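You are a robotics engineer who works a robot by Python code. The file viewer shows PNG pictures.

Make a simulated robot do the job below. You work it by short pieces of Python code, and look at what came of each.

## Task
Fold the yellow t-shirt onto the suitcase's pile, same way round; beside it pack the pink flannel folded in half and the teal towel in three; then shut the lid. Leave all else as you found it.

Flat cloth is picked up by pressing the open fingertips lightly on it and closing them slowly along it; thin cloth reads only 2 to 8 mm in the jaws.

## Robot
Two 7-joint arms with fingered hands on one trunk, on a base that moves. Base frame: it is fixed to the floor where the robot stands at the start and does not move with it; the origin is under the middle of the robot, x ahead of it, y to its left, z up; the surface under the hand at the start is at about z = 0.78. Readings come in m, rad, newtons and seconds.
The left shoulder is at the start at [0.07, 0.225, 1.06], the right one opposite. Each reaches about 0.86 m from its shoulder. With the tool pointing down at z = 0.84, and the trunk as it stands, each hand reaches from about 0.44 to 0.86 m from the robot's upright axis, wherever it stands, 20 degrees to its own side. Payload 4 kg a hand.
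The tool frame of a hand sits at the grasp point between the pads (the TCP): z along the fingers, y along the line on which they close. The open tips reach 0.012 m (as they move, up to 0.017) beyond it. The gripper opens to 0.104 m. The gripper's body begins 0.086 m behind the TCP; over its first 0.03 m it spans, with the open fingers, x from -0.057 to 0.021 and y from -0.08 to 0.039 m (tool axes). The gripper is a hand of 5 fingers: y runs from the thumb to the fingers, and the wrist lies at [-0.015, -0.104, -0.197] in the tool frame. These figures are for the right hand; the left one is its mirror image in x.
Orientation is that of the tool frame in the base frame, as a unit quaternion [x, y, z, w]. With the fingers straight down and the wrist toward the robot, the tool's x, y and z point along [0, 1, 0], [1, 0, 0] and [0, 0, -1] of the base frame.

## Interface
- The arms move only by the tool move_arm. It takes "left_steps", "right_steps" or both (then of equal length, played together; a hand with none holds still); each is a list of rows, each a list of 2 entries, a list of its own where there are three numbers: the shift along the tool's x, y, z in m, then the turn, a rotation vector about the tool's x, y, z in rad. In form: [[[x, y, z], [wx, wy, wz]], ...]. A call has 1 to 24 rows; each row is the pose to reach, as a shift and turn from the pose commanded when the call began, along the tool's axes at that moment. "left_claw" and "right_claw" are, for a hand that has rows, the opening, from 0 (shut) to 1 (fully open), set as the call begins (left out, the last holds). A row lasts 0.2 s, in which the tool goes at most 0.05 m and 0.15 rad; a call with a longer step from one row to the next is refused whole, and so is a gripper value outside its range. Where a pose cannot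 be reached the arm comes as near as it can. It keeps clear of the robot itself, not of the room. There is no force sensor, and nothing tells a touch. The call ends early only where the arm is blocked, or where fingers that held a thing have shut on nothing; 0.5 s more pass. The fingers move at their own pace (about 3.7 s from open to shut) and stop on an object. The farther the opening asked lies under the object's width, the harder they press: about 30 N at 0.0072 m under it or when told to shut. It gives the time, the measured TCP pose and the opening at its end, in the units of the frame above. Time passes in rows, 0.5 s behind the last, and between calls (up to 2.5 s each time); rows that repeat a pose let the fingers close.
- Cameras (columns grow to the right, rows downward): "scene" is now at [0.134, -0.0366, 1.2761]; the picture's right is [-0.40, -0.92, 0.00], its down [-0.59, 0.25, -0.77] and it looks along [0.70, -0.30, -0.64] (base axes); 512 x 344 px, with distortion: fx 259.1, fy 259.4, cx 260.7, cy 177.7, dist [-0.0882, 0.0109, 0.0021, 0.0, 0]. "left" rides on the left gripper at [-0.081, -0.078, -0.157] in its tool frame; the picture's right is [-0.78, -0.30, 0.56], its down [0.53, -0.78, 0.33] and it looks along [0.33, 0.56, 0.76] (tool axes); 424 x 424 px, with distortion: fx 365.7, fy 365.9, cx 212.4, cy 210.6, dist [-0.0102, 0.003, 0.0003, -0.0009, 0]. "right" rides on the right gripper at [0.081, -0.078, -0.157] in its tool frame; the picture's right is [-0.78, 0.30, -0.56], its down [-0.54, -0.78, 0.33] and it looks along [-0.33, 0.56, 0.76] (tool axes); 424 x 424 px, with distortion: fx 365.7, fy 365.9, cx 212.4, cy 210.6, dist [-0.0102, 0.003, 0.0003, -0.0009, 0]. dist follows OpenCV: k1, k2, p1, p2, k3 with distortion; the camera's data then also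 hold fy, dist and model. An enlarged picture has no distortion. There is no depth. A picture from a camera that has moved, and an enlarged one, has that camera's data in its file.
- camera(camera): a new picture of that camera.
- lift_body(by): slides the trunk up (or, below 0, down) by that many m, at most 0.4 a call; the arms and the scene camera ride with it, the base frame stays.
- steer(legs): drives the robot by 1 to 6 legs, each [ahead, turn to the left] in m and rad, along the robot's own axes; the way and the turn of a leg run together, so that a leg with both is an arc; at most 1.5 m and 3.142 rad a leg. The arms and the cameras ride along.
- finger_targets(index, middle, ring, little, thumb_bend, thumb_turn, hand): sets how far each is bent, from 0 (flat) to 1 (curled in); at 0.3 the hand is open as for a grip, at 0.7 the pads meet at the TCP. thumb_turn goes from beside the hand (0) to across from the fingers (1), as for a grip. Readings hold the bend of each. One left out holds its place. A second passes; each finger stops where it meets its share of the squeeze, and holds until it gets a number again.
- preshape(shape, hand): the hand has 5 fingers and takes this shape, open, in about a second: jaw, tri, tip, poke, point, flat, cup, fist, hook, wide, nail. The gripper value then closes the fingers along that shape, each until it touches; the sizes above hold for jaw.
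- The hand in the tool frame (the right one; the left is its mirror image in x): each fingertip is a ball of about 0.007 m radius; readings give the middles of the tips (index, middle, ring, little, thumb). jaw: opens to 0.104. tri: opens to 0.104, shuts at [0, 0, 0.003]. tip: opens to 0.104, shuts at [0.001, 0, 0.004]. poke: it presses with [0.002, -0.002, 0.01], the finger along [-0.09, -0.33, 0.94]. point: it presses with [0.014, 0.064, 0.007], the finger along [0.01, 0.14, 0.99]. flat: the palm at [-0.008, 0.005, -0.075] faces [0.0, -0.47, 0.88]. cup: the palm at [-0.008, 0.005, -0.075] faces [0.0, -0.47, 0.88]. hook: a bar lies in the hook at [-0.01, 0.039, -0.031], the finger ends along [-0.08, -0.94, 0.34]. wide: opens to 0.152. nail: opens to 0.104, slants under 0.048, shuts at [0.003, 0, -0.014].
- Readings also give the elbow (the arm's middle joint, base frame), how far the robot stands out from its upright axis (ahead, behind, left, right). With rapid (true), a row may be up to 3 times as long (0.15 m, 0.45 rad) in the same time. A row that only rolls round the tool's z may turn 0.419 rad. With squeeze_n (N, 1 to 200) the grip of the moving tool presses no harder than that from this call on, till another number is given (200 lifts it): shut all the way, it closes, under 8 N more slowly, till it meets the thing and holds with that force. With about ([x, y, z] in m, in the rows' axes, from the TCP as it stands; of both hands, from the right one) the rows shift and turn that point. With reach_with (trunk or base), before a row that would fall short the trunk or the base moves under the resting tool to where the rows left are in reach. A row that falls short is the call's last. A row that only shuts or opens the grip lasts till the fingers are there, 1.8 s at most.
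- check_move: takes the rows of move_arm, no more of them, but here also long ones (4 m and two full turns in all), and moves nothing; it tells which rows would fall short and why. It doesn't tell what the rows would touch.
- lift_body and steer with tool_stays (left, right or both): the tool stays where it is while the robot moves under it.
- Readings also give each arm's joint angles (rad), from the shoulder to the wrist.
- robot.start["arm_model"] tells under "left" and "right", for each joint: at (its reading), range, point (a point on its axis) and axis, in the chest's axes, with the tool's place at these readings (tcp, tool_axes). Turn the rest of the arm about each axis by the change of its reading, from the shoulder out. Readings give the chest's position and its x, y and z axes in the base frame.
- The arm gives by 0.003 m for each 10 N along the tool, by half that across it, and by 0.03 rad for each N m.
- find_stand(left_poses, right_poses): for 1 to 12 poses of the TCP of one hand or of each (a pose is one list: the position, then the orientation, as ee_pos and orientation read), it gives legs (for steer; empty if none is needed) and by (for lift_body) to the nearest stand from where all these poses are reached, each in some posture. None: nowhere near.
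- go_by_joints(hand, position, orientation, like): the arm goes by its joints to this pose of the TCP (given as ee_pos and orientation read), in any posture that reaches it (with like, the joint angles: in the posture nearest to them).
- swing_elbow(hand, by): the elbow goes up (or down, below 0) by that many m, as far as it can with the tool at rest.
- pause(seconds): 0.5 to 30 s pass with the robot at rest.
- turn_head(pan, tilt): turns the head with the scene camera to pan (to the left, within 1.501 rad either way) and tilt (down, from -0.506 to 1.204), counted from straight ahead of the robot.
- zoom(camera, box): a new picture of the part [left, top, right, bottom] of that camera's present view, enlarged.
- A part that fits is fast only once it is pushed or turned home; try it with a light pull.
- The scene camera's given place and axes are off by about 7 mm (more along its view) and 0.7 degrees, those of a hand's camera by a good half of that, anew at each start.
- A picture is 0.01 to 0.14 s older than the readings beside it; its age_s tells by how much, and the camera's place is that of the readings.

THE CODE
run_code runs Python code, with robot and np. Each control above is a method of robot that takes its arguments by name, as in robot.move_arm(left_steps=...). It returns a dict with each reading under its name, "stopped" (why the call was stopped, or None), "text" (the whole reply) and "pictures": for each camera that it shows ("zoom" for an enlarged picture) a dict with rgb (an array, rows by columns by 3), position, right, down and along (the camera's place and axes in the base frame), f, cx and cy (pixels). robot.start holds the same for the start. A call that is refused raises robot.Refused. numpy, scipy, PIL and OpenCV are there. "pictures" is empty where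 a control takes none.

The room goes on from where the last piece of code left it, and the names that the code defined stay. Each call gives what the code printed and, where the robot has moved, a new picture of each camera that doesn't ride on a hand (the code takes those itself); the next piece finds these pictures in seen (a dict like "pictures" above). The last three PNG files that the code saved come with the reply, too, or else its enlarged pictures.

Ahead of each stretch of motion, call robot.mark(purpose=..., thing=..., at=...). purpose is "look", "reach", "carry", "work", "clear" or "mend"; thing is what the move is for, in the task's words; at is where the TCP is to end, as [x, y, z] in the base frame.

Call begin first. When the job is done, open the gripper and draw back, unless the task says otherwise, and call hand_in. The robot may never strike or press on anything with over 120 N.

Request:
begin()

```text
The code runs in /workdir/runs/start0.
t: 0.0
left_ee_pos: [0.5393, 0.0102, 0.9821]
left_orientation: [0.707, 0.707, 0.0, 0.0]
left_opening: 0.1037
left_shape: jaw
left_bend: [0.3, 0.3, 0.3, 0.3, 0.3, 0.97]
left_fingertips: [[-0.0062, 0.0574, 0.0034], [0.0101, 0.0588, 0.004], [0.0278, 0.0604, -0.0007], [0.0428, 0.0572, -0.0187], [0.0, -0.0591, 0.0025]]
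left_joint angles: [1.702, 0.36, -1.353, 1.785, 1.105, -1.689, 1.347]
left_elbow: [0.383, 0.322, 1.105]
right_ee_pos: [0.4597, -0.3938, 1.0291]
right_orientation: [0.707, 0.707, 0.001, -0.001]
right_opening: 0.1037
right_shape: jaw
right_bend: [0.3, 0.3, 0.3, 0.3, 0.3, 0.97]
right_fingertips: [[0.0062, 0.0583, 0.0026], [-0.0106, 0.0593, 0.0038], [-0.0278, 0.0591, 0.0007], [-0.0433, 0.0574, -0.019], [-0.0004, -0.0589, 0.0021]]
right_joint angles: [0.124, 1.922, 0.192, 2.007, 1.716, -1.127, 0.529]
right_elbow: [0.075, -0.534, 1.178]
trunk travel left (down, up): [-0.555, 0.385]
robot x, y, heading: [-0.0015, -0.0011, 0.002]
stands out: [0.62, 0.27, 0.39, 0.61]
chest position: [0.0001, -0.0003, 1.0599]
chest axes: [[1.0, 0.0, -0.0001], [0.0, 1.0, 0.0001], [0.0001, -0.0001, 1.0]]
head pan, tilt: [-0.408, 0.696]
at 0 s; pictures: scene
```

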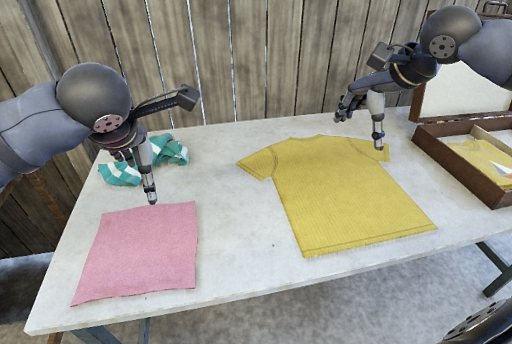

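```python
import numpy as np, cv2
from PIL import Image
print(robot.start.keys())
p=robot.start['pictures']['scene']
print({k:v for k,v in p.items() if k!='rgb'})
print(robot.start['arm_model'])
def save(rgb,name,scale=1):
    im=Image.fromarray(rgb)
    if scale!=1: im=im.resize((int(im.width*scale),int(im.height*scale)),Image.LANCZOS)
    im.save(name)
z1=robot.zoom(camera='scene',box=[384,60,512,220])
z2=robot.zoom(camera='scene',box=[60,110,230,320])
z3=robot.zoom(camera='scene',box=[220,110,450,270])
print({k:v for k,v in z1['pictures']['zoom'].items() if k!='rgb'}, z1['pictures']['zoom']['rgb'].shape)
```

```text
dict_keys(['stopped', 'text', 't', 'left_ee_pos', 'left_orientation', 'left_opening', 'left_shape', 'left_bend', 'left_fingertips', 'left_joint angles', 'left_elbow', 'right_ee_pos', 'right_orientation', 'right_opening', 'right_shape', 'right_bend', 'right_fingertips', 'right_joint angles', 'right_elbow', 'trunk travel left (down, up)', 'robot x, y, heading', 'stands out', 'chest position', 'chest axes', 'head pan, tilt', 'pictures', 'arm_model'])
{'position': array([ 0.134 , -0.0366,  1.2761]), 'right': array([-0.3964, -0.9181,  0.    ]), 'down': array([-0.5894,  0.2545, -0.7667]), 'along': array([ 0.7039, -0.3039, -0.642 ]), 'f': 259.1, 'cx': 260.7, 'cy': 177.7, 'fy': 259.4, 'dist': array([-0.0882,  0.0109,  0.0021,  0.    ,  0.    ]), 'model': 'radial', 'age_s': 0.029}
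{'left': {'at': [1.70152, 0.35901, -1.35228, 1.78634, 1.10549, -1.68896, 1.34652], 'range': [[-1.15192, 2.96706], [-0.40143, 2.56563], [-2.56563, 2.56563], [0.03491, 2.51327], [-2.86234, 2.86234], [-2.00713, 2.00713], [-3.00197, 3.00197]], 'point': [[0.0699, 0.1551, 0.0], [0.0699, 0.2251, 0.0], [0.1618, 0.2599, 0.0121], [0.3825, 0.3227, 0.0455], [0.4125, 0.2297, 0.0716], [0.4348, 0.0256, 0.1196], [0.4679, 0.0256, 0.0756]], 'axis': [[0.0, -1.0, 0.0001], [-0.1305, 0.0001, 0.9915], [-0.9282, -0.3514, -0.1221], [0.2029, -0.2031, -0.9579], [-0.1061, 0.9679, -0.2276], [-0.7789, -0.2232, -0.5861], [-0.6013, 0.0002, 0.799]], 'slides': [False, False, False, False, False, False, False], 'tcp': [0.5392, 0.0106, -0.0777], 'tool_axes': [[-0.0006, 1.0, -0.0007], [1.0, 0.0006, -0.0007], [-0.0007, -0.0007, -1.0]]}, 'right': {'at': [0.12462, 1.92091, 0.19146, 2.0073, 1.71496, -1.12818, 0.52883], 'range': [[-1.15192, 2.96706], [-0.40143, 2.56563], [-2.56563, 2.56563], [0.03491, 2.51327], [-2.86234, 2.86234], [-2.00713, 2.00713], [-3.00197, 3.00197]], 'point': [[0.0699, -0.1549, 0.0], [0.0699, -0.2249, 0.0001], [0.0657, -0.3179, 0.0338], [0.0749, -0.5336, 0.1184], [0.1695, -0.5048, 0.1397], [0.3552, -0.4086, 0.1666], [0.3882, -0.4085, 0.1227]], 'axis': [[0.0, -1.0, 0.0001], [-0.9922, 0.0, -0.1244], [-0.0427, -0.9393, 0.3405], [-0.3035, 0.3368, 0.8913], [0.8807, 0.4563, 0.1275], [0.4036, -0.8634, 0.3026], [0.6014, 0.001, -0.799]], 'slides': [False, False, False, False, False, False, False], 'tcp': [0.4595, -0.3934, -0.0307], 'tool_axes': [[-0.0006, 1.0, 0.0009], [1.0, 0.0006, -0.0005], [-0.0005, 0.0009, -1.0]]}}
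{'position': array([ 0.134 , -0.0366,  1.2761]), 'right': array([-0.3964, -0.9181,  0.    ]), 'down': array([-0.5894,  0.2545, -0.7667]), 'along': array([ 0.7039, -0.3039, -0.642 ]), 'f': 503.0, 'cx': -83.3, 'cy': 256.9, 'age_s': 0.029} (346, 512, 3)
at 0 s; pictures: 002_zoom.png, 003_zoom.png, 004_zoom.png
```

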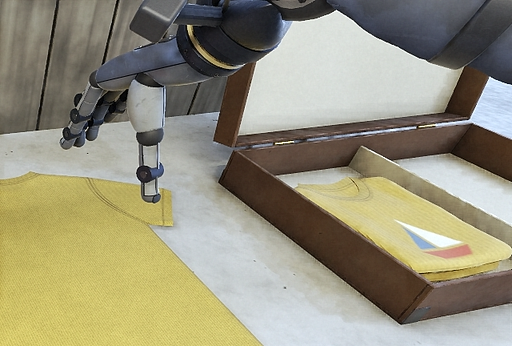

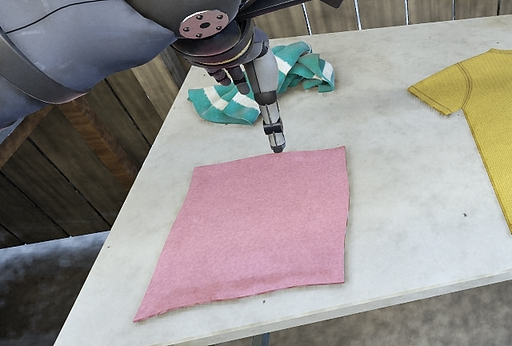

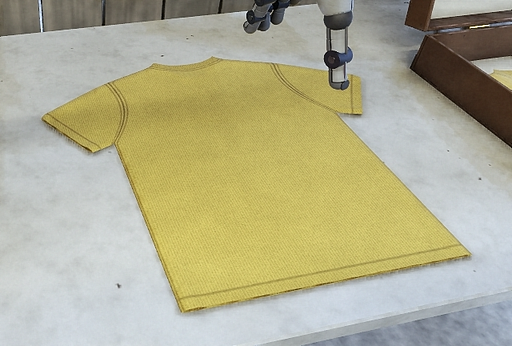

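```python
from scipy.spatial.transform import Rotation as Rot
def ray(p,u,v):
    if 'dist' in p and p.get('dist') is not None:
        K=np.array([[p['f'],0,p['cx']],[0,p.get('fy',p['f']),p['cy']],[0,0,1.]])
        x,y=cv2.undistortPoints(np.array([[[u,v]]],float),K,np.array(p['dist'],float))[0,0]
    else:
        x=(u-p['cx'])/p['f']; y=(v-p['cy'])/p.get('fy',p['f'])
    d=np.array(p['right'])*x+np.array(p['down'])*y+np.array(p['along'])
    return np.array(p['position']),d/np.linalg.norm(d)
def onz(p,u,v,z=0.78):
    o,d=ray(p,u,v); return o+d*(z-o[2])/d[2]
def proj(p,P):
    P=np.atleast_2d(np.array(P,float))-np.array(p['position'])
    c=np.stack([P@np.array(p['right']),P@np.array(p['down']),P@np.array(p['along'])],1)
    x=c[:,0]/c[:,2]; y=c[:,1]/c[:,2]
    if 'dist' in p and p.get('dist') is not None:
        k1,k2,p1,p2,k3=p['dist']; r2=x*x+y*y; g=1+k1*r2+k2*r2**2+k3*r2**3
        x,y=x*g+2*p1*x*y+p2*(r2+2*x*x), y*g+p1*(r2+2*y*y)+2*p2*x*y
    return np.stack([p['f']*x+p['cx'],p.get('fy',p['f'])*y+p['cy']],1)
def tri(*obs):
    A=np.zeros((3,3));b=np.zeros(3)
    for p,u,v in obs:
        o,d=ray(p,u,v);M=np.eye(3)-np.outer(d,d);A+=M;b+=M@o
    X=np.linalg.solve(A,b)
    return X,[np.linalg.norm(np.cross(ray(p,u,v)[1],X-ray(p,u,v)[0])) for p,u,v in obs]
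def topview(p,x0,x1,y0,y1,z=0.78,res=0.001,name=None,grid=0.05):
    xs=np.arange(x1,x0,-res); ys=np.arange(y1,y0,-res)
    X,Y=np.meshgrid(xs,ys,indexing='ij')
    P=np.stack([X.ravel(),Y.ravel(),np.full(X.size,z)],1)
    uv=proj(p,P).astype(np.float32)
    dep=(P-np.array(p['position']))@np.array(p['along'])
    Q=P-np.array(p['position']); rr=np.hypot(Q@np.array(p['right']),Q@np.array(p['down']))/np.maximum(dep,1e-6)
    uv[(dep<=0)|(rr>1.6)]=-100
    im=cv2.remap(np.ascontiguousarray(p['rgb']),uv[:,0].reshape(X.shape),uv[:,1].reshape(X.shape),cv2.INTER_CUBIC)
    if grid:
        ov=im.copy()
        for gx in np.arange(np.ceil(x0/grid)*grid,x1,grid):
            r=int(round((x1-gx)/res)); cv2.line(ov,(0,r),(ov.shape[1],r),(0,0,255),1); cv2.putText(im,'%.2f'%gx,(2,r-2),0,0.4,(255,0,0),1);cv2.putText(ov,'%.2f'%gx,(2,r-2),0,0.4,(255,0,0),1)
        for gy in np.arange(np.ceil(y0/grid)*grid,y1,grid):
            c=int(round((y1-gy)/res)); cv2.line(ov,(c,0),(c,ov.shape[0]),(0,0,255),1); cv2.putText(im,'%.2f'%gy,(c+2,12),0,0.4,(255,0,0),1);cv2.putText(ov,'%.2f'%gy,(c+2,12),0,0.4,(255,0,0),1)
        im=cv2.addWeighted(im,0.7,ov,0.3,0)
    if name: Image.fromarray(im).save(name)
    return im
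np.set_printoptions(precision=4,suppress=True,linewidth=160)
P0=robot.start['pictures']['scene']; Z1=z1['pictures']['zoom'];Z2=z2['pictures']['zoom'];Z3=z3['pictures']['zoom']
topview(P0,0.2,1.0,-1.0,0.4,name='top0.png',res=0.0012)
robot.mark(purpose='look',thing='suitcase',at=[0.4597,-0.3938,1.0291])
r=robot.turn_head(pan=-1.0,tilt=0.6)
print(r['text'])
```

```text
t: 1.4
left_ee_pos: [0.5393, 0.0101, 0.9821]
left_orientation: [0.707, 0.707, 0.0, 0.0]
left_opening: 0.1037
left_shape: jaw
left_bend: [0.3, 0.3, 0.3, 0.3, 0.3, 0.97]
left_fingertips: [[-0.0062, 0.0574, 0.0034], [0.0101, 0.0588, 0.004], [0.0278, 0.0604, -0.0007], [0.0428, 0.0572, -0.0187], [0.0, -0.0591, 0.0025]]
left_joint angles: [1.702, 0.36, -1.353, 1.785, 1.105, -1.689, 1.347]
left_elbow: [0.383, 0.322, 1.105]
right_ee_pos: [0.4596, -0.3938, 1.0291]
right_orientation: [0.707, 0.707, 0.001, -0.001]
right_opening: 0.1037
right_shape: jaw
right_bend: [0.3, 0.3, 0.3, 0.3, 0.3, 0.97]
right_fingertips: [[0.0062, 0.0583, 0.0026], [-0.0106, 0.0593, 0.0038], [-0.0278, 0.0591, 0.0007], [-0.0433, 0.0574, -0.019], [-0.0004, -0.0589, 0.0021]]
right_joint angles: [0.124, 1.922, 0.192, 2.007, 1.716, -1.127, 0.529]
right_elbow: [0.075, -0.534, 1.178]
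trunk travel left (down, up): [-0.555, 0.385]
robot x, y, heading: [-0.0015, -0.0011, 0.002]
stands out: [0.62, 0.27, 0.39, 0.61]
chest position: [0.0001, -0.0004, 1.0599]
chest axes: [[1.0, 0.0, -0.0001], [0.0, 1.0, 0.0001], [0.0001, -0.0001, 1.0]]
head pan, tilt: [-0.998, 0.6]
at 1 s; pictures: scene, top0.png
```

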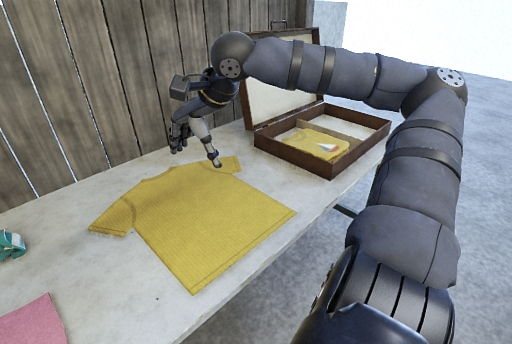

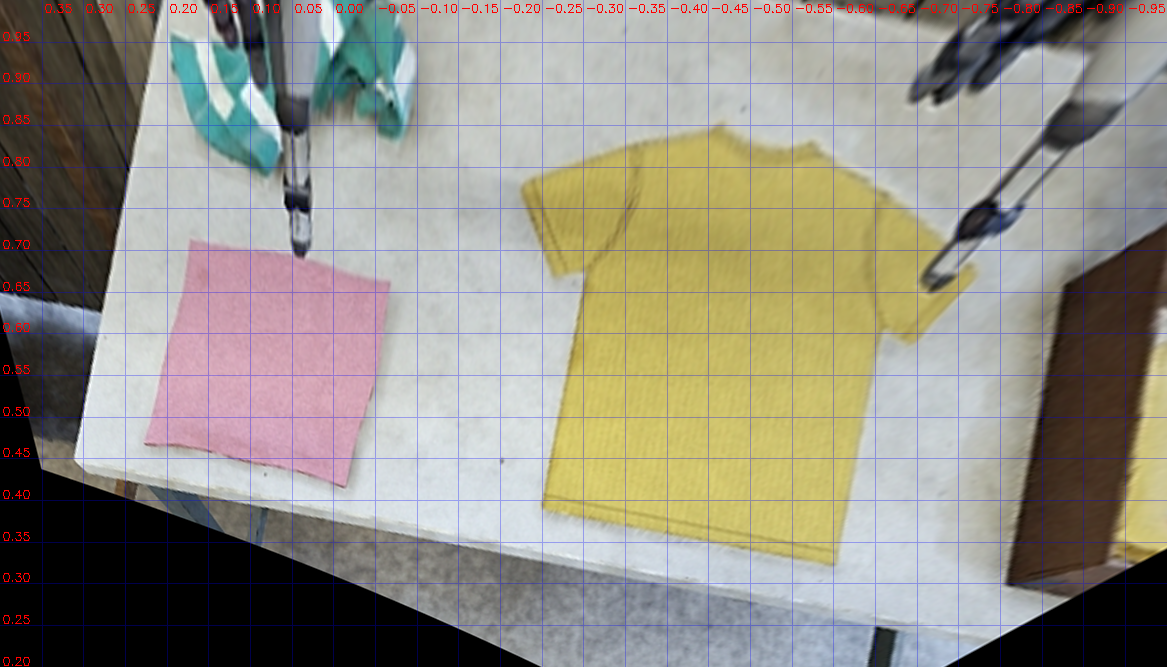

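```python
P1=seen['scene']
Z4=robot.zoom(camera='scene',box=[235,85,400,190])['pictures']['zoom']
Z5=robot.zoom(camera='scene',box=[225,10,345,100])['pictures']['zoom']
L0=robot.camera(camera='left')['pictures']['left']
R0=robot.camera(camera='right')['pictures']['right']
save(Z4['rgb'],'a.png',2); save(Z5['rgb'],'b.png',1.5); save(np.hstack([L0['rgb'],R0['rgb']]),'c.png',1.4)
print({k:v for k,v in L0.items() if k!='rgb'})
```

```text
{'position': array([ 0.4615, -0.0711,  1.1391]), 'right': array([-0.296 , -0.7758, -0.5573]), 'down': array([-0.7762,  0.5354, -0.333 ]), 'along': array([ 0.5567,  0.334 , -0.7606]), 'f': 365.7, 'cx': 212.4, 'cy': 210.6, 'fy': 365.9, 'dist': array([-0.0102,  0.003 ,  0.0003, -0.0009,  0.    ]), 'model': 'radial', 'age_s': 0.028}
at 1 s; pictures: a.png, b.png, c.png
```

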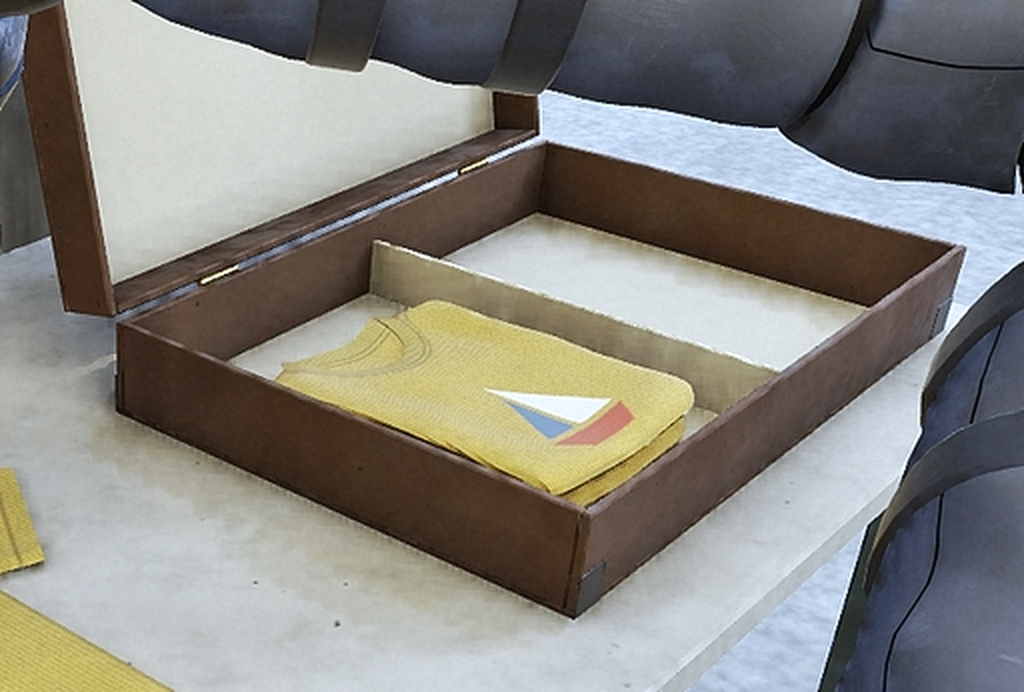

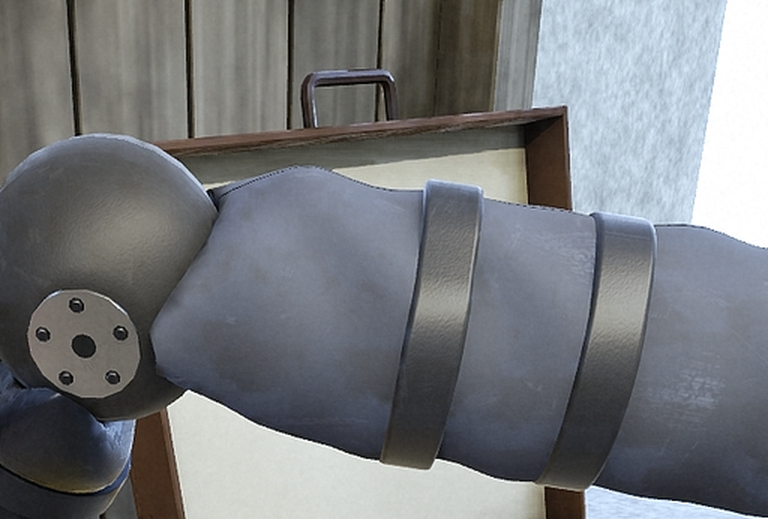

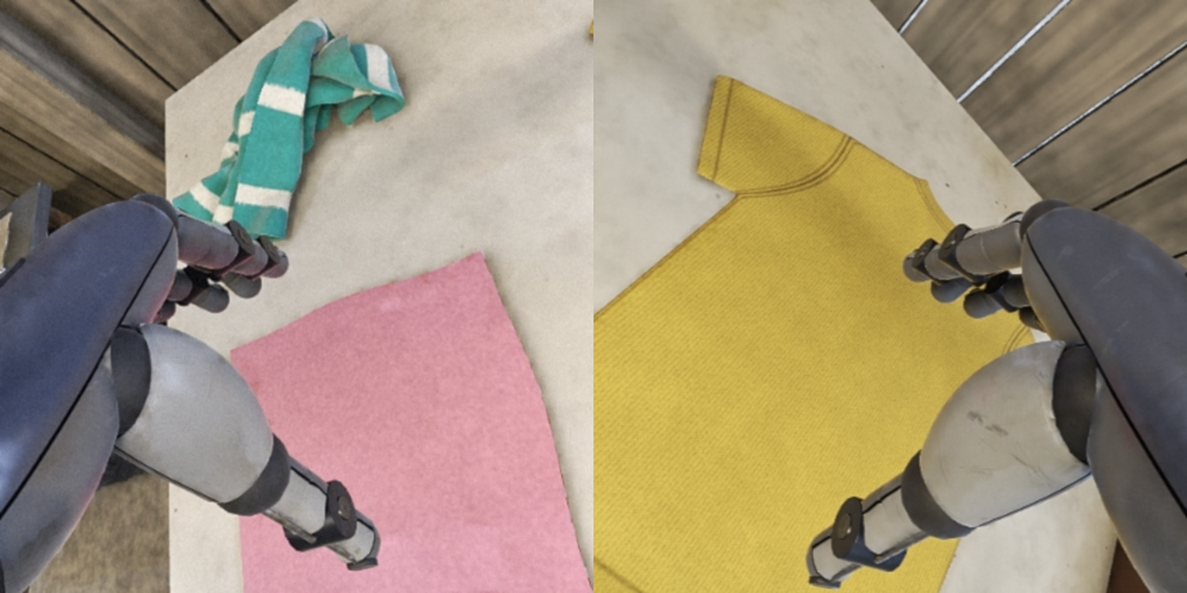

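```python
print(tri((L0,345,180),(Z2,345,146)))
print(tri((L0,165,250),(Z2,193,168)))
print(tri((R0,89,54),(Z3,41,117)))
print(tri((R0,74.5,124),(Z3,94,152)))
print(tri((R0,102,139),(Z3,115,145)))
for nm,uv in dict(fl=(575,617),bl=(117,411),fr=(942,334)).items():
    print(nm,onz(Z4,uv[0]/2,uv[1]/2,0.78))
for z in (0.83,0.84,0.85,0.86):
  print(z,[onz(Z4,uv[0]/2,uv[1]/2,z) for uv in [(586,513),(117,322),(964,246),(547,142)]])
topview(P1,0.1,1.1,-1.5,-0.1,name='top1.png',res=0.0012)
topview(L0,0.4,1.15,-0.25,0.4,name='top2.png',res=0.0008)
Zt=robot.zoom(camera='left',box=[110,0,310,200])['pictures']['zoom']
save(Zt['rgb'],'a.png',2)
```

```text
(array([ 0.6577, -0.0691,  0.7819]), [np.float64(0.000700190948085541), np.float64(0.000700190948085494)])
(array([0.7214, 0.1787, 0.7699]), [np.float64(0.0009920396079386973), np.float64(0.000992039607938894)])
(array([ 0.7922, -0.2299,  0.7683]), [np.float64(0.00023294261249029482), np.float64(0.00023294261249035754)])
(array([ 0.6748, -0.2719,  0.7721]), [np.float64(2.3905468195196177e-05), np.float64(2.390546819519063e-05)])
(array([ 0.6825, -0.3094,  0.7675]), [np.float64(0.00034543961643587675), np.float64(0.0003454396164359286)])
fl [ 0.291  -0.8127  0.78  ]
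bl [ 0.6489 -0.8801  0.78  ]
fr [ 0.188  -1.3276  0.78  ]
0.83 [array([ 0.3032, -0.8417,  0.83  ]), array([ 0.6696, -0.9121,  0.83  ]), array([ 0.1956, -1.385 ,  0.83  ]), array([ 0.5594, -1.4483,  0.83  ])]
0.84 [array([ 0.2987, -0.8249,  0.84  ]), array([ 0.6571, -0.8938,  0.84  ]), array([ 0.1935, -1.3563,  0.84  ]), array([ 0.5494, -1.4183,  0.84  ])]
0.85 [array([ 0.2943, -0.8082,  0.85  ]), array([ 0.6446, -0.8755,  0.85  ]), array([ 0.1915, -1.3277,  0.85  ]), array([ 0.5393, -1.3882,  0.85  ])]
0.86 [array([ 0.2899, -0.7915,  0.86  ]), array([ 0.6321, -0.8573,  0.86  ]), array([ 0.1894, -1.299 ,  0.86  ]), array([ 0.5293, -1.3582,  0.86  ])]
at 1 s; pictures: top1.png, top2.png, a.png
```

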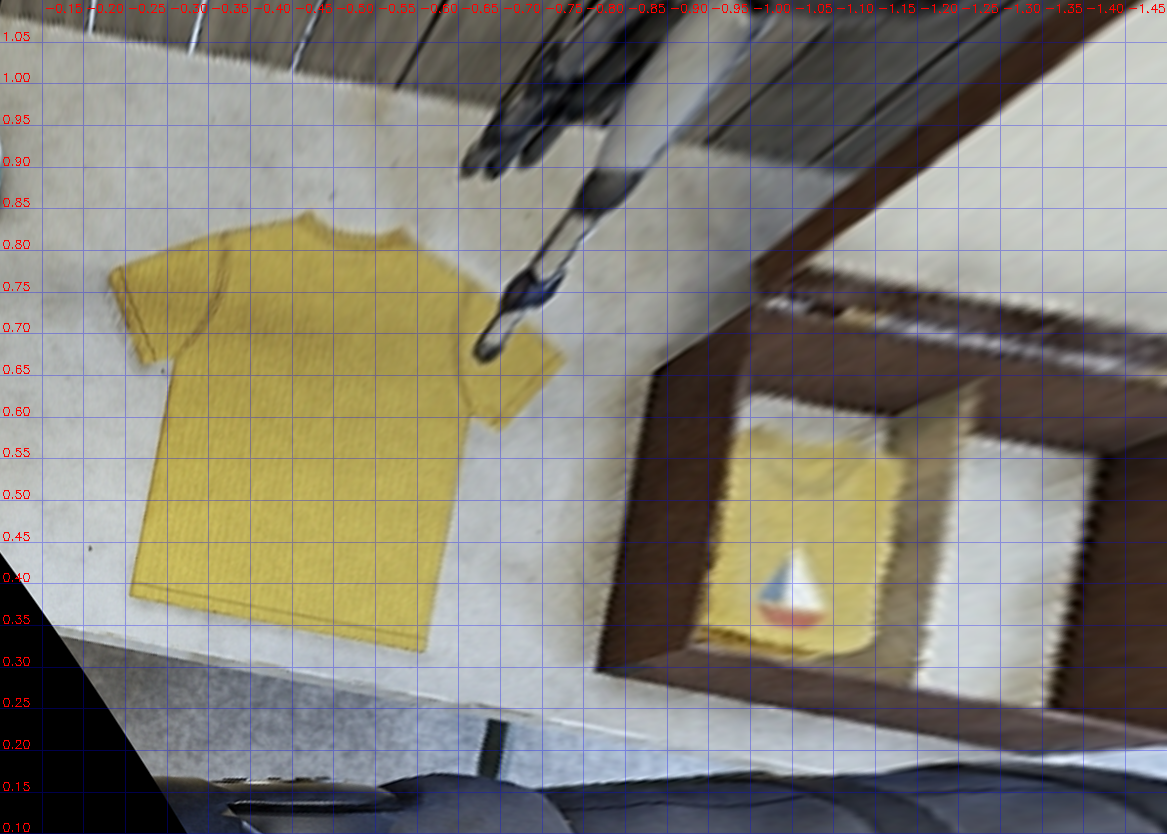

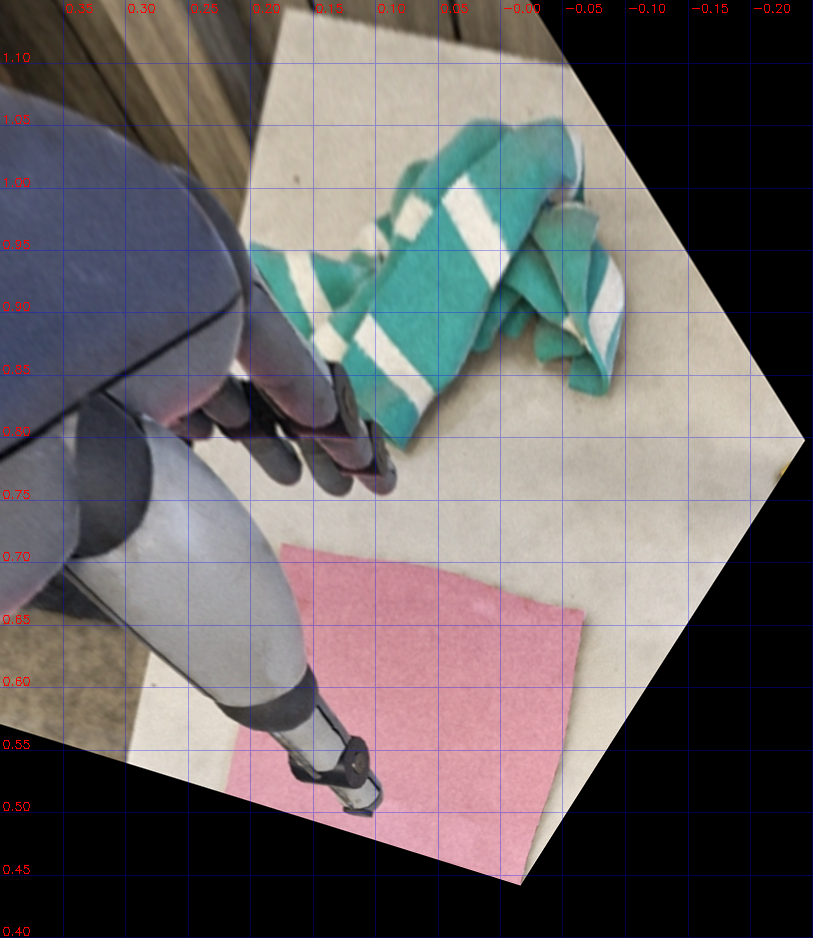

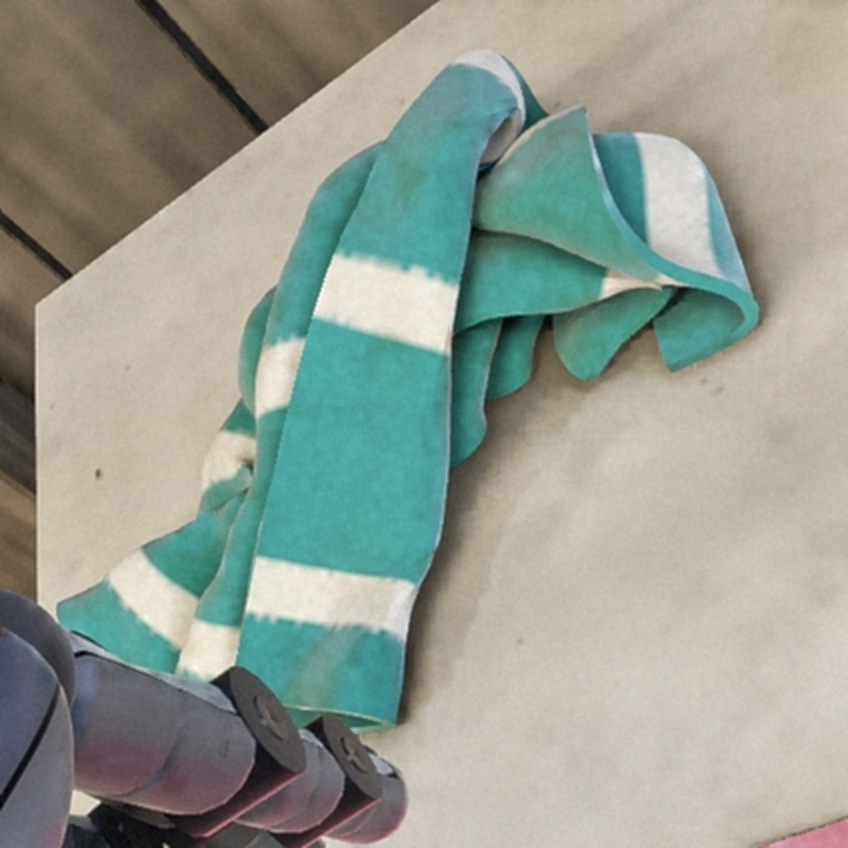

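```python
import time
from scipy.optimize import least_squares
TH=-0.196
def T2B(u,v,z=None):
    c,s=np.cos(TH),np.sin(TH); a=[c*u-s*v,s*u+c*v]
    return np.array(a if z is None else a+[z])
def B2T(P):
    c,s=np.cos(TH),np.sin(TH); P=np.array(P,float); Q=P.copy()
    Q[...,0]=c*P[...,0]+s*P[...,1]; Q[...,1]=-s*P[...,0]+c*P[...,1]; return Q
def Rz(a): return Rot.from_rotvec([0,0,a]).as_matrix()
def tview(p,u0,u1,v0,v1,z=0.775,res=0.001,name=None,grid=0.05):
    q=dict(p)
    for k in ('position','right','down','along'): q[k]=B2T(p[k])
    return topview(q,u0,u1,v0,v1,z,res,name,grid)
def ont(p,u,v,z=0.775): return B2T(onz(p,u,v,z))
AM=robot.start['arm_model']
def rod(a,t):
    K=np.array([[0,-a[2],a[1]],[a[2],0,-a[0]],[-a[1],a[0],0]]); return np.eye(3)+np.sin(t)*K+(1-np.cos(t))*K@K
_M={h:dict(at=np.array(AM[h]['at']),ax=np.array([np.array(a)/np.linalg.norm(a) for a in AM[h]['axis']]),pt=np.array(AM[h]['point']),tcp=np.array(AM[h]['tcp']),R=Rot.from_matrix(np.array(AM[h]['tool_axes']).T).as_matrix(),rg=np.array(AM[h]['range'])) for h in AM}
def fk(h,q,full=False):
    m=_M[h]; R=np.eye(3); t=np.zeros(3); pts=[];axs=[]
    for i in range(7):
        pts.append(R@m['pt'][i]+t); axs.append(R@m['ax'][i])
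        Ri=rod(m['ax'][i],q[i]-m['at'][i]); ti=m['pt'][i]-Ri@m['pt'][i]
        t=R@ti+t; R=R@Ri
    P=R@m['tcp']+t; RR=R@m['R']
    return (P,RR,np.array(pts),np.array(axs)) if full else (P,RR)
def ik(h,P,R,q0,it=60):
    m=_M[h]; q=np.array(q0,float); lo=m['rg'][:,0]+0.03; hi=m['rg'][:,1]-0.03; mid=(lo+hi)/2
    for k in range(it):
        p,r,pts,axs=fk(h,q,True)
        e=np.r_[P-p,0.3*Rot.from_matrix(R@r.T).as_rotvec()]
        if np.linalg.norm(e)<2e-4 and k>3: break
        J=np.vstack([np.cross(axs,p-pts).T,0.3*axs.T])
        w=np.ones(7)
        for _ in range(3):
            Jw=J*w; Ji=Jw.T@np.linalg.inv(Jw@Jw.T+1e-4*np.eye(6))
            g=-0.1*((q-mid)/((hi-lo)/2))**5*(k<it-15)
            dq=w*(Ji@e+(np.eye(7)-Ji@Jw)@g)
            bad=((q+dq>hi)&(q>=hi-1e-6))|((q+dq<lo)&(q<=lo+1e-6))
            if not bad.any(): break
            w[bad]=0
        n=np.abs(dq).max()
        if n>0.3: dq*=0.3/n
        q=np.clip(q+dq,lo,hi)
    p,r=fk(h,q); return q,np.linalg.norm(P-p),np.linalg.norm(Rot.from_matrix(R@r.T).as_rotvec())
RD=np.array([[0,1,0],[1,0,0],[0,0,-1.]]).T
def ori(yaw=0,tu=0,tv=0):
    """tool orientation in TABLE frame: yaw about vertical, then tips leaned toward +u by tu and toward +v by tv"""
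    return Rot.from_rotvec([tv,-tu,0]).as_matrix()@Rz(yaw)@RD
def ikT(h,stand,P,R,q0,cz=1.06):
    Rs=Rz(stand[2]); return ik(h,Rs.T@(np.array(P)-np.array([stand[0],stand[1],cz])),Rs.T@R,q0)
# shirt outline
names=['hemL','hemR','armpitL','cuffL_low','cuffL_top','shL','colL','colR','shR','cuffR_top','cuffR_low','armpitR']
px=[(182,311),(471,255),(115,145),(94,152),(41,117),(108,82),(153,63),(215,56),(272,62),(361,75),(362,114),(337,113)]
for n,(a,b) in zip(names,px): print(n,ont(Z3,a,b,0.777))
for z in (0.79,0.80,0.81): print(z,[ont(Z4,a/2,b/2,z)[:2] for a,b in [(277,380),(430,300),(692,385),(555,495)]])
stand=(0.06,-0.348,0)
for h in ('left','right'):
  for P in [(0.45,-0.19,0.79),(0.45,-0.31,0.79),(0.79,-0.095,0.79),(0.79,-0.40,0.79),(0.9,-0.27,0.79)]:
    out=[]
    for yaw in range(-180,181,30):
        q=_M[h]['at']
        for y in np.linspace(0,yaw,5): q,e,er=ikT(h,stand,P,ori(np.radians(y)),q)
        out.append('%4d'%yaw if e<0.002 and er<0.02 else '   .')
    print(h,P,''.join(out))
```

```text
hemL [ 0.4329 -0.1708  0.777 ]
hemR [ 0.4326 -0.5299  0.777 ]
armpitL [ 0.7183 -0.1677  0.777 ]
cuffL_low [ 0.7093 -0.134   0.777 ]
cuffL_top [ 0.8098 -0.0703  0.777 ]
shL [ 0.8856 -0.1969  0.777 ]
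colL [ 0.9296 -0.2912  0.777 ]
colR [ 0.9294 -0.4107  0.777 ]
shR [ 0.8875 -0.5038  0.777 ]
cuffR_top [ 0.8141 -0.6362  0.777 ]
cuffR_low [ 0.7107 -0.5698  0.777 ]
armpitR [ 0.7214 -0.5324  0.777 ]
0.79 [array([ 0.7459, -0.8358]), array([ 0.7502, -1.026 ]), array([ 0.53  , -1.0334]), array([ 0.5171, -0.8342])]
0.8 [array([ 0.7332, -0.8201]), array([ 0.7374, -1.0064]), array([ 0.5216, -1.0137]), array([ 0.509 , -0.8186])]
0.81 [array([ 0.7204, -0.8044]), array([ 0.7245, -0.9869]), array([ 0.5133, -0.994 ]), array([ 0.5009, -0.8029])]
left (0.45, -0.19, 0.79) -180-150-120 -90 -60 -30   .  30  60   .   .   .   .
left (0.45, -0.31, 0.79) -180-150-120 -90 -60 -30   0  30  60  90   .   .   .
left (0.79, -0.095, 0.79)    .   .   .   . -60 -30   0  30  60   .   .   .   .
left (0.79, -0.4, 0.79)    .   .   .   .   . -30   0   .   .   .   .   .   .
left (0.9, -0.27, 0.79)    .   .   .   .   .   .   .   .   .   .   .   .   .
right (0.45, -0.19, 0.79)    .   .   .   .   .   .   .   .   .   .   .   .   .
right (0.45, -0.31, 0.79)    .   .   .   .   .   .   .   .   .   .   .   .   .
right (0.79, -0.095, 0.79)    .   .   .   .   .   .   .   .   .   .   .   .   .
right (0.79, -0.4, 0.79)    .   .   .   .   .   .   .   .   .   .   .   .   .
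right (0.9, -0.27, 0.79)    .   .   .   .   .   .   .   .   .   .   .   .   .
at 1 s; pictures: none, as the robot has not moved
```

```python
h='right'
print(fk(h,_M[h]['at']))
print(np.linalg.det(np.array(AM[h]['tool_axes'])))
q,e,er=ikT(h,stand,(0.6,-0.5,0.79),ori(0),_M[h]['at']);print(q,e,er)
q,e,er=ikT(h,stand,(0.79,-0.4,0.79),ori(0),_M[h]['at']);print(q,e,er)
q,e,er=ikT(h,stand,(0.45,-0.31,0.79),ori(0),_M[h]['at']);print(q,e,er)
q,e,er=ikT('left',stand,(0.45,-0.31,0.79),ori(0),_M['left']['at']);print(q,e,er)
for h in ('left','right'):
    P,R,pts,axs=fk(h,np.zeros(7),True);print(h,P,R,pts,axs,sep='\n')
```

```text
(array([ 0.4595, -0.3934, -0.0307]), array([[-0.0006,  1.    , -0.0005],
       [ 1.    ,  0.0006,  0.0009],
       [ 0.0009, -0.0005, -1.    ]]))
1.00000142
[-1.1219  2.5356  0.767   2.0184  0.8908 -0.8745  1.7375] 0.003617356606796818 0.006220140052301515
[-1.1219  2.5356  0.8455  1.7025  1.1072 -0.604   1.4197] 0.14391914219054364 0.19473827817027514
[-1.1219  2.5356  1.0125  2.4288  0.9083 -1.0732  2.0034] 0.10990089580636524 0.2171817713932608
[ 1.3965  0.4517 -1.7055  2.3464  0.6978 -1.7409  1.8684] 2.9588008014357805e-05 9.849926237207148e-05
left
[ 0.0349  0.21   -0.8604]
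[[-0.0001  0.7987 -0.6018]
 [ 1.      0.     -0.0002]
 [-0.0001 -0.6018 -0.7987]]
[[ 0.0699  0.1551  0.    ]
 [ 0.0699  0.2251 -0.    ]
 [ 0.0699  0.2251 -0.099 ]
 [ 0.0901  0.2251 -0.33  ]
 [ 0.07    0.2251 -0.4292]
 [ 0.0701  0.225  -0.64  ]
 [ 0.0701  0.225  -0.6951]]
[[ 0.     -1.      0.0001]
 [ 1.      0.      0.0001]
 [-0.0001  0.      1.    ]
 [ 0.     -1.      0.    ]
 [-0.0001  0.0001  1.    ]
 [ 0.     -1.      0.0001]
 [-0.0001  0.0001  1.    ]]
right
[ 0.0348 -0.2099 -0.8603]
[[-0.0001  0.7986 -0.6018]
 [ 1.      0.0001 -0.0001]
 [-0.     -0.6018 -0.7986]]
[[ 0.0699 -0.1549  0.    ]
 [ 0.0699 -0.2249  0.0001]
 [ 0.0699 -0.2249 -0.0989]
 [ 0.09   -0.2249 -0.3299]
 [ 0.07   -0.2249 -0.4291]
 [ 0.0701 -0.2249 -0.64  ]
 [ 0.0701 -0.2249 -0.6949]]
[[ 0.     -1.      0.0001]
 [-1.      0.     -0.0001]
 [ 0.0001 -0.0002 -1.    ]
 [ 0.     -1.      0.0001]
 [ 0.0001 -0.0001 -1.    ]
 [ 0.0001 -1.      0.    ]
 [-0.     -0.0001 -1.    ]]
at 1 s; pictures: none, as the robot has not moved
```

```python
SEED=np.array([1.0,0.7,-1.2,1.7,1.0,-1.2,1.0])
def reachmap(h,stand,P,tu=0,tv=0,cz=1.06,step=30):
    ok={}
    for sg in (1,-1):
        q=SEED.copy()
        for yaw in range(0,181,15):
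            q,e,er=ikT(h,stand,P,ori(np.radians(sg*yaw),tu,tv),q,cz)
            ok[sg*yaw]=e<0.002 and er<0.02
    return ''.join('%5d'%y if ok[y] else '    .' for y in range(-180,181,step))
for stand in [(0.06,-0.35,0),(0.12,-0.35,0)]:
  for cz in (1.06,1.16):
    print(stand,cz)
    for P in [(0.45,-0.19,0.79),(0.45,-0.31,0.79),(0.45,-0.39,0.79),(0.45,-0.51,0.79),(0.79,-0.095,0.79),(0.79,-0.40,0.79),(0.9,-0.27,0.79)]:
        print('left',P,reachmap('left',stand,P,cz=cz))
```

```text
(0.06, -0.35, 0) 1.06
left (0.45, -0.19, 0.79)  -180 -150 -120  -90  -60  -30    .   30   60    .    .    .    .
left (0.45, -0.31, 0.79)  -180 -150 -120  -90  -60  -30    0   30   60   90    .    .    .
left (0.45, -0.39, 0.79)  -180 -150 -120  -90  -60  -30    0   30   60    .    .    .    .
left (0.45, -0.51, 0.79)  -180 -150 -120  -90  -60  -30    0   30    .    .    .    .    .
left (0.79, -0.095, 0.79)     .    .    .    .  -60  -30    0   30   60    .    .    .    .
left (0.79, -0.4, 0.79)     .    .    .    .    .  -30    0    .    .    .    .    .    .
left (0.9, -0.27, 0.79)     .    .    .    .    .    .    .    .    .    .    .    .    .
(0.06, -0.35, 0) 1.16
left (0.45, -0.19, 0.79)  -180 -150 -120  -90  -60  -30    0   30   60    .    .    .    .
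left (0.45, -0.31, 0.79)  -180 -150 -120  -90  -60  -30    0   30   60    .    .    .    .
left (0.45, -0.39, 0.79)  -180 -150 -120  -90  -60  -30    0   30   60    .    .    .    .
left (0.45, -0.51, 0.79)  -180 -150 -120  -90  -60  -30    0   30    .    .    .    .    .
left (0.79, -0.095, 0.79)     .    .    .    .    .  -30    0   30   60    .    .    .    .
left (0.79, -0.4, 0.79)     .    .    .    .    .  -30    0    .    .    .    .    .    .
left (0.9, -0.27, 0.79)     .    .    .    .    .    .    .    .    .    .    .    .    .
(0.12, -0.35, 0) 1.06
left (0.45, -0.19, 0.79)  -180 -150 -120  -90    .    .    .    .    .    .    .    .    .
left (0.45, -0.31, 0.79)  -180 -150 -120  -90  -60    .    .   30    .    .    .    .    .
left (0.45, -0.39, 0.79)  -180 -150 -120  -90  -60  -30    0   30    .    .    .    .    .
left (0.45, -0.51, 0.79)  -180 -150 -120  -90  -60  -30    0    .    .    .    .    .    .
left (0.79, -0.095, 0.79)     .    .    .  -90  -60  -30    0   30   60   90    .    .    .
left (0.79, -0.4, 0.79)     .    .    .  -90  -60  -30    0   30    .    .    .    .    .
left (0.9, -0.27, 0.79)     .    .    .    .    .  -30    0   30    .    .    .    .    .
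(0.12, -0.35, 0) 1.16
left (0.45, -0.19, 0.79)  -180 -150 -120  -90  -60  -30    .   30   60    .    .    .    .
left (0.45, -0.31, 0.79)  -180 -150 -120  -90  -60  -30    0   30    .    .    .    .    .
left (0.45, -0.39, 0.79)  -180 -150 -120  -90  -60  -30    0   30    .    .    .    .    .
left (0.45, -0.51, 0.79)  -180 -150 -120  -90  -60  -30    0   30    .    .    .    .    .
left (0.79, -0.095, 0.79)     .    .    .    .  -60  -30    0   30   60   90    .    .    .
left (0.79, -0.4, 0.79)     .    .    .    .  -60  -30    0   30    .    .    .    .    .
left (0.9, -0.27, 0.79)     .    .    .    .    .    .    0    .    .    .    .    .    .
at 1 s; pictures: none, as the robot has not moved
```

```python
print(ont(P0,487,296,0.0),ont(P0,479,243,0.7),ont(P0,508,275,0.1))
Zl=robot.zoom(camera='scene',box=[290,170,400,260])['pictures']['zoom']
save(P0['rgb'][200:,380:],'a.png',5); save(Zl['rgb'],'b.png',1.3)
print(tri((P0,479,243),(P1,335,206)))
for a in [(25,331),(250,290),(470,243),(508,229)]: print(ont(P0,*a))
for a in [(150,343),(250,273),(330,203),(380,160)]: print(ont(P1,*a))
```

```text
[ 0.4353 -1.2928  0.    ] [ 0.4044 -0.6958  0.7   ] [ 0.4715 -1.4044  0.1   ]
(array([ 0.3521, -1.2659,  0.3052]), [np.float64(0.005864856159949843), np.float64(0.005864856159949894)])
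[0.38   0.3924 0.775 ]
[ 0.3858 -0.0409  0.775 ]
[ 0.3758 -0.5829  0.775 ]
[ 0.3851 -0.7264  0.775 ]
[ 0.4049 -0.0633  0.775 ]
[ 0.3835 -0.3015  0.775 ]
[ 0.3849 -0.6444  0.775 ]
[ 0.38   -1.0134  0.775 ]
at 1 s; pictures: a.png, b.png
```

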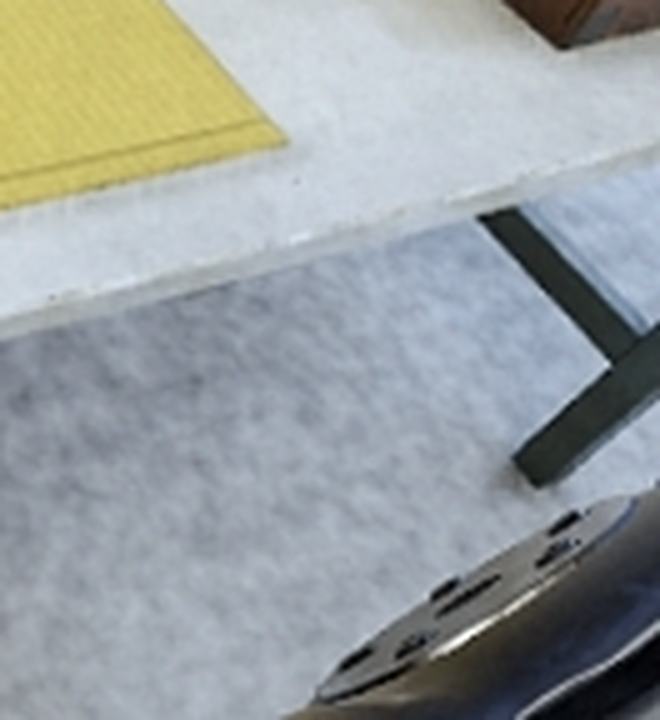

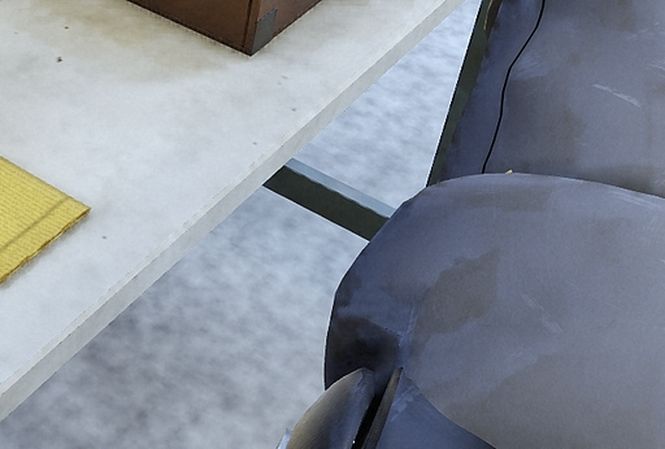

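```python
S=dict(r)
def upd(r):
    global S
    S={**S,**{k:v for k,v in r.items() if k not in('pictures',)}}
    if r.get('stopped'): print('STOPPED',r['stopped'])
    return r
def stand_now():
    x,y,a=S['robot x, y, heading']; p=B2T([x,y]); return (p[0],p[1],a-TH)
def wrap(a): return (a+np.pi)%(2*np.pi)-np.pi
def mark(purpose,thing,P): robot.mark(purpose=purpose,thing=thing,at=[float(x) for x in T2B(*P)])
def legs_to(u,v,hd,back=False):
    u0,v0,h0=stand_now(); d=np.hypot(u-u0,v-v0); a=np.arctan2(v-v0,u-u0)
    if back: a=wrap(a+np.pi); d=-d
    return [[0,float(wrap(a-h0))],[float(d),0],[0,float(wrap(hd-a))]]
lg=legs_to(0.08,-0.35,0); print(lg)
mark('reach','yellow t-shirt',(0.79,-0.095,0.79))
r=upd(robot.steer(legs=lg)); print(r['text'])
r=upd(robot.turn_head(pan=0.0,tilt=0.85))
print(stand_now())
P2=r['pictures']['scene']
tview(P2,0.3,1.1,-1.0,0.2,name='top1.png',res=0.0011)
```

```text
[[0, -1.539808401918272], [0.3579732493832958, 0], [0, 1.3418084019182723]]
t: 10.8
left_ee_pos: [0.5358, -0.4642, 0.9826]
left_orientation: [0.78, 0.625, 0.0, 0.0]
left_opening: 0.1037
left_shape: jaw
left_bend: [0.3, 0.3, 0.3, 0.3, 0.3, 0.97]
left_fingertips: [[-0.0062, 0.0574, 0.0034], [0.0101, 0.0588, 0.004], [0.0278, 0.0604, -0.0007], [0.0428, 0.0572, -0.0187], [0.0, -0.0591, 0.0025]]
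left_joint angles: [1.7, 0.36, -1.349, 1.787, 1.105, -1.691, 1.346]
left_elbow: [0.452, -0.125, 1.105]
right_ee_pos: [0.3696, -0.8413, 1.0291]
right_orientation: [0.78, 0.625, 0.001, 0.0]
right_opening: 0.1037
right_shape: jaw
right_bend: [0.3, 0.3, 0.3, 0.3, 0.3, 0.97]
right_fingertips: [[0.0062, 0.0583, 0.0026], [-0.0106, 0.0593, 0.0038], [-0.0278, 0.0591, 0.0007], [-0.0433, 0.0574, -0.019], [-0.0004, -0.0589, 0.0021]]
right_joint angles: [0.127, 1.92, 0.19, 2.009, 1.714, -1.131, 0.529]
right_elbow: [-0.036, -0.894, 1.178]
trunk travel left (down, up): [-0.555, 0.385]
robot x, y, heading: [0.0073, -0.3583, -0.214]
stands out: [0.62, 0.27, 0.39, 0.61]
chest position: [0.0076, -0.3568, 1.0599]
chest axes: [[0.9758, -0.2186, 0.0001], [0.2186, 0.9758, 0.0005], [-0.0002, -0.0004, 1.0]]
head pan, tilt: [-0.998, 0.6]
(np.float64(0.07693825399659739), np.float64(-0.3500181210622602), -0.01999999999999999)
Traceback (most recent call last):
  File "code9", line 21, in <module>
    P2=r['pictures']['scene']
       ~~~~~~~~~~~~~^^^^^^^^^
KeyError: 'scene'
at 13 s; pictures: scene
```

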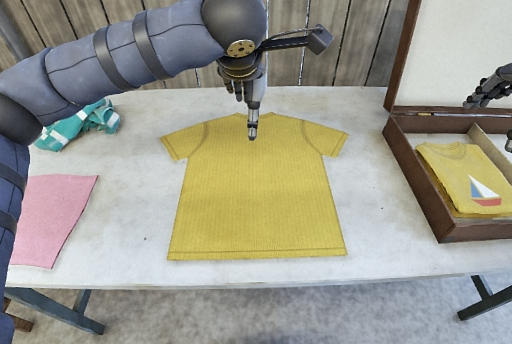

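```python
def stand_now():
    p=B2T(S['chest position']); ax=S['chest axes'][0]; return (float(p[0]),float(p[1]),float(np.arctan2(ax[1],ax[0])-TH))
print(stand_now(), r['pictures'].keys())
def cam(c='scene'): return robot.camera(camera=c)['pictures'][c]
def zoom(c,box): return robot.zoom(camera=c,box=[int(b) for b in box])['pictures']['zoom']
P2=seen['scene']
Z6=zoom('scene',[140,100,380,270]); Z7=zoom('scene',[370,95,512,250])
R1=cam('right'); L1=cam('left')
save(Z6['rgb'],'a.png',2); save(Z7['rgb'],'b.png',2); save(np.hstack([L1['rgb'],R1['rgb']]),'c.png',1.5)
```

```text
(0.07707813522880558, -0.34815521117692605, -0.025109552808074254) dict_keys([])
at 13 s; pictures: a.png, b.png, c.png
```

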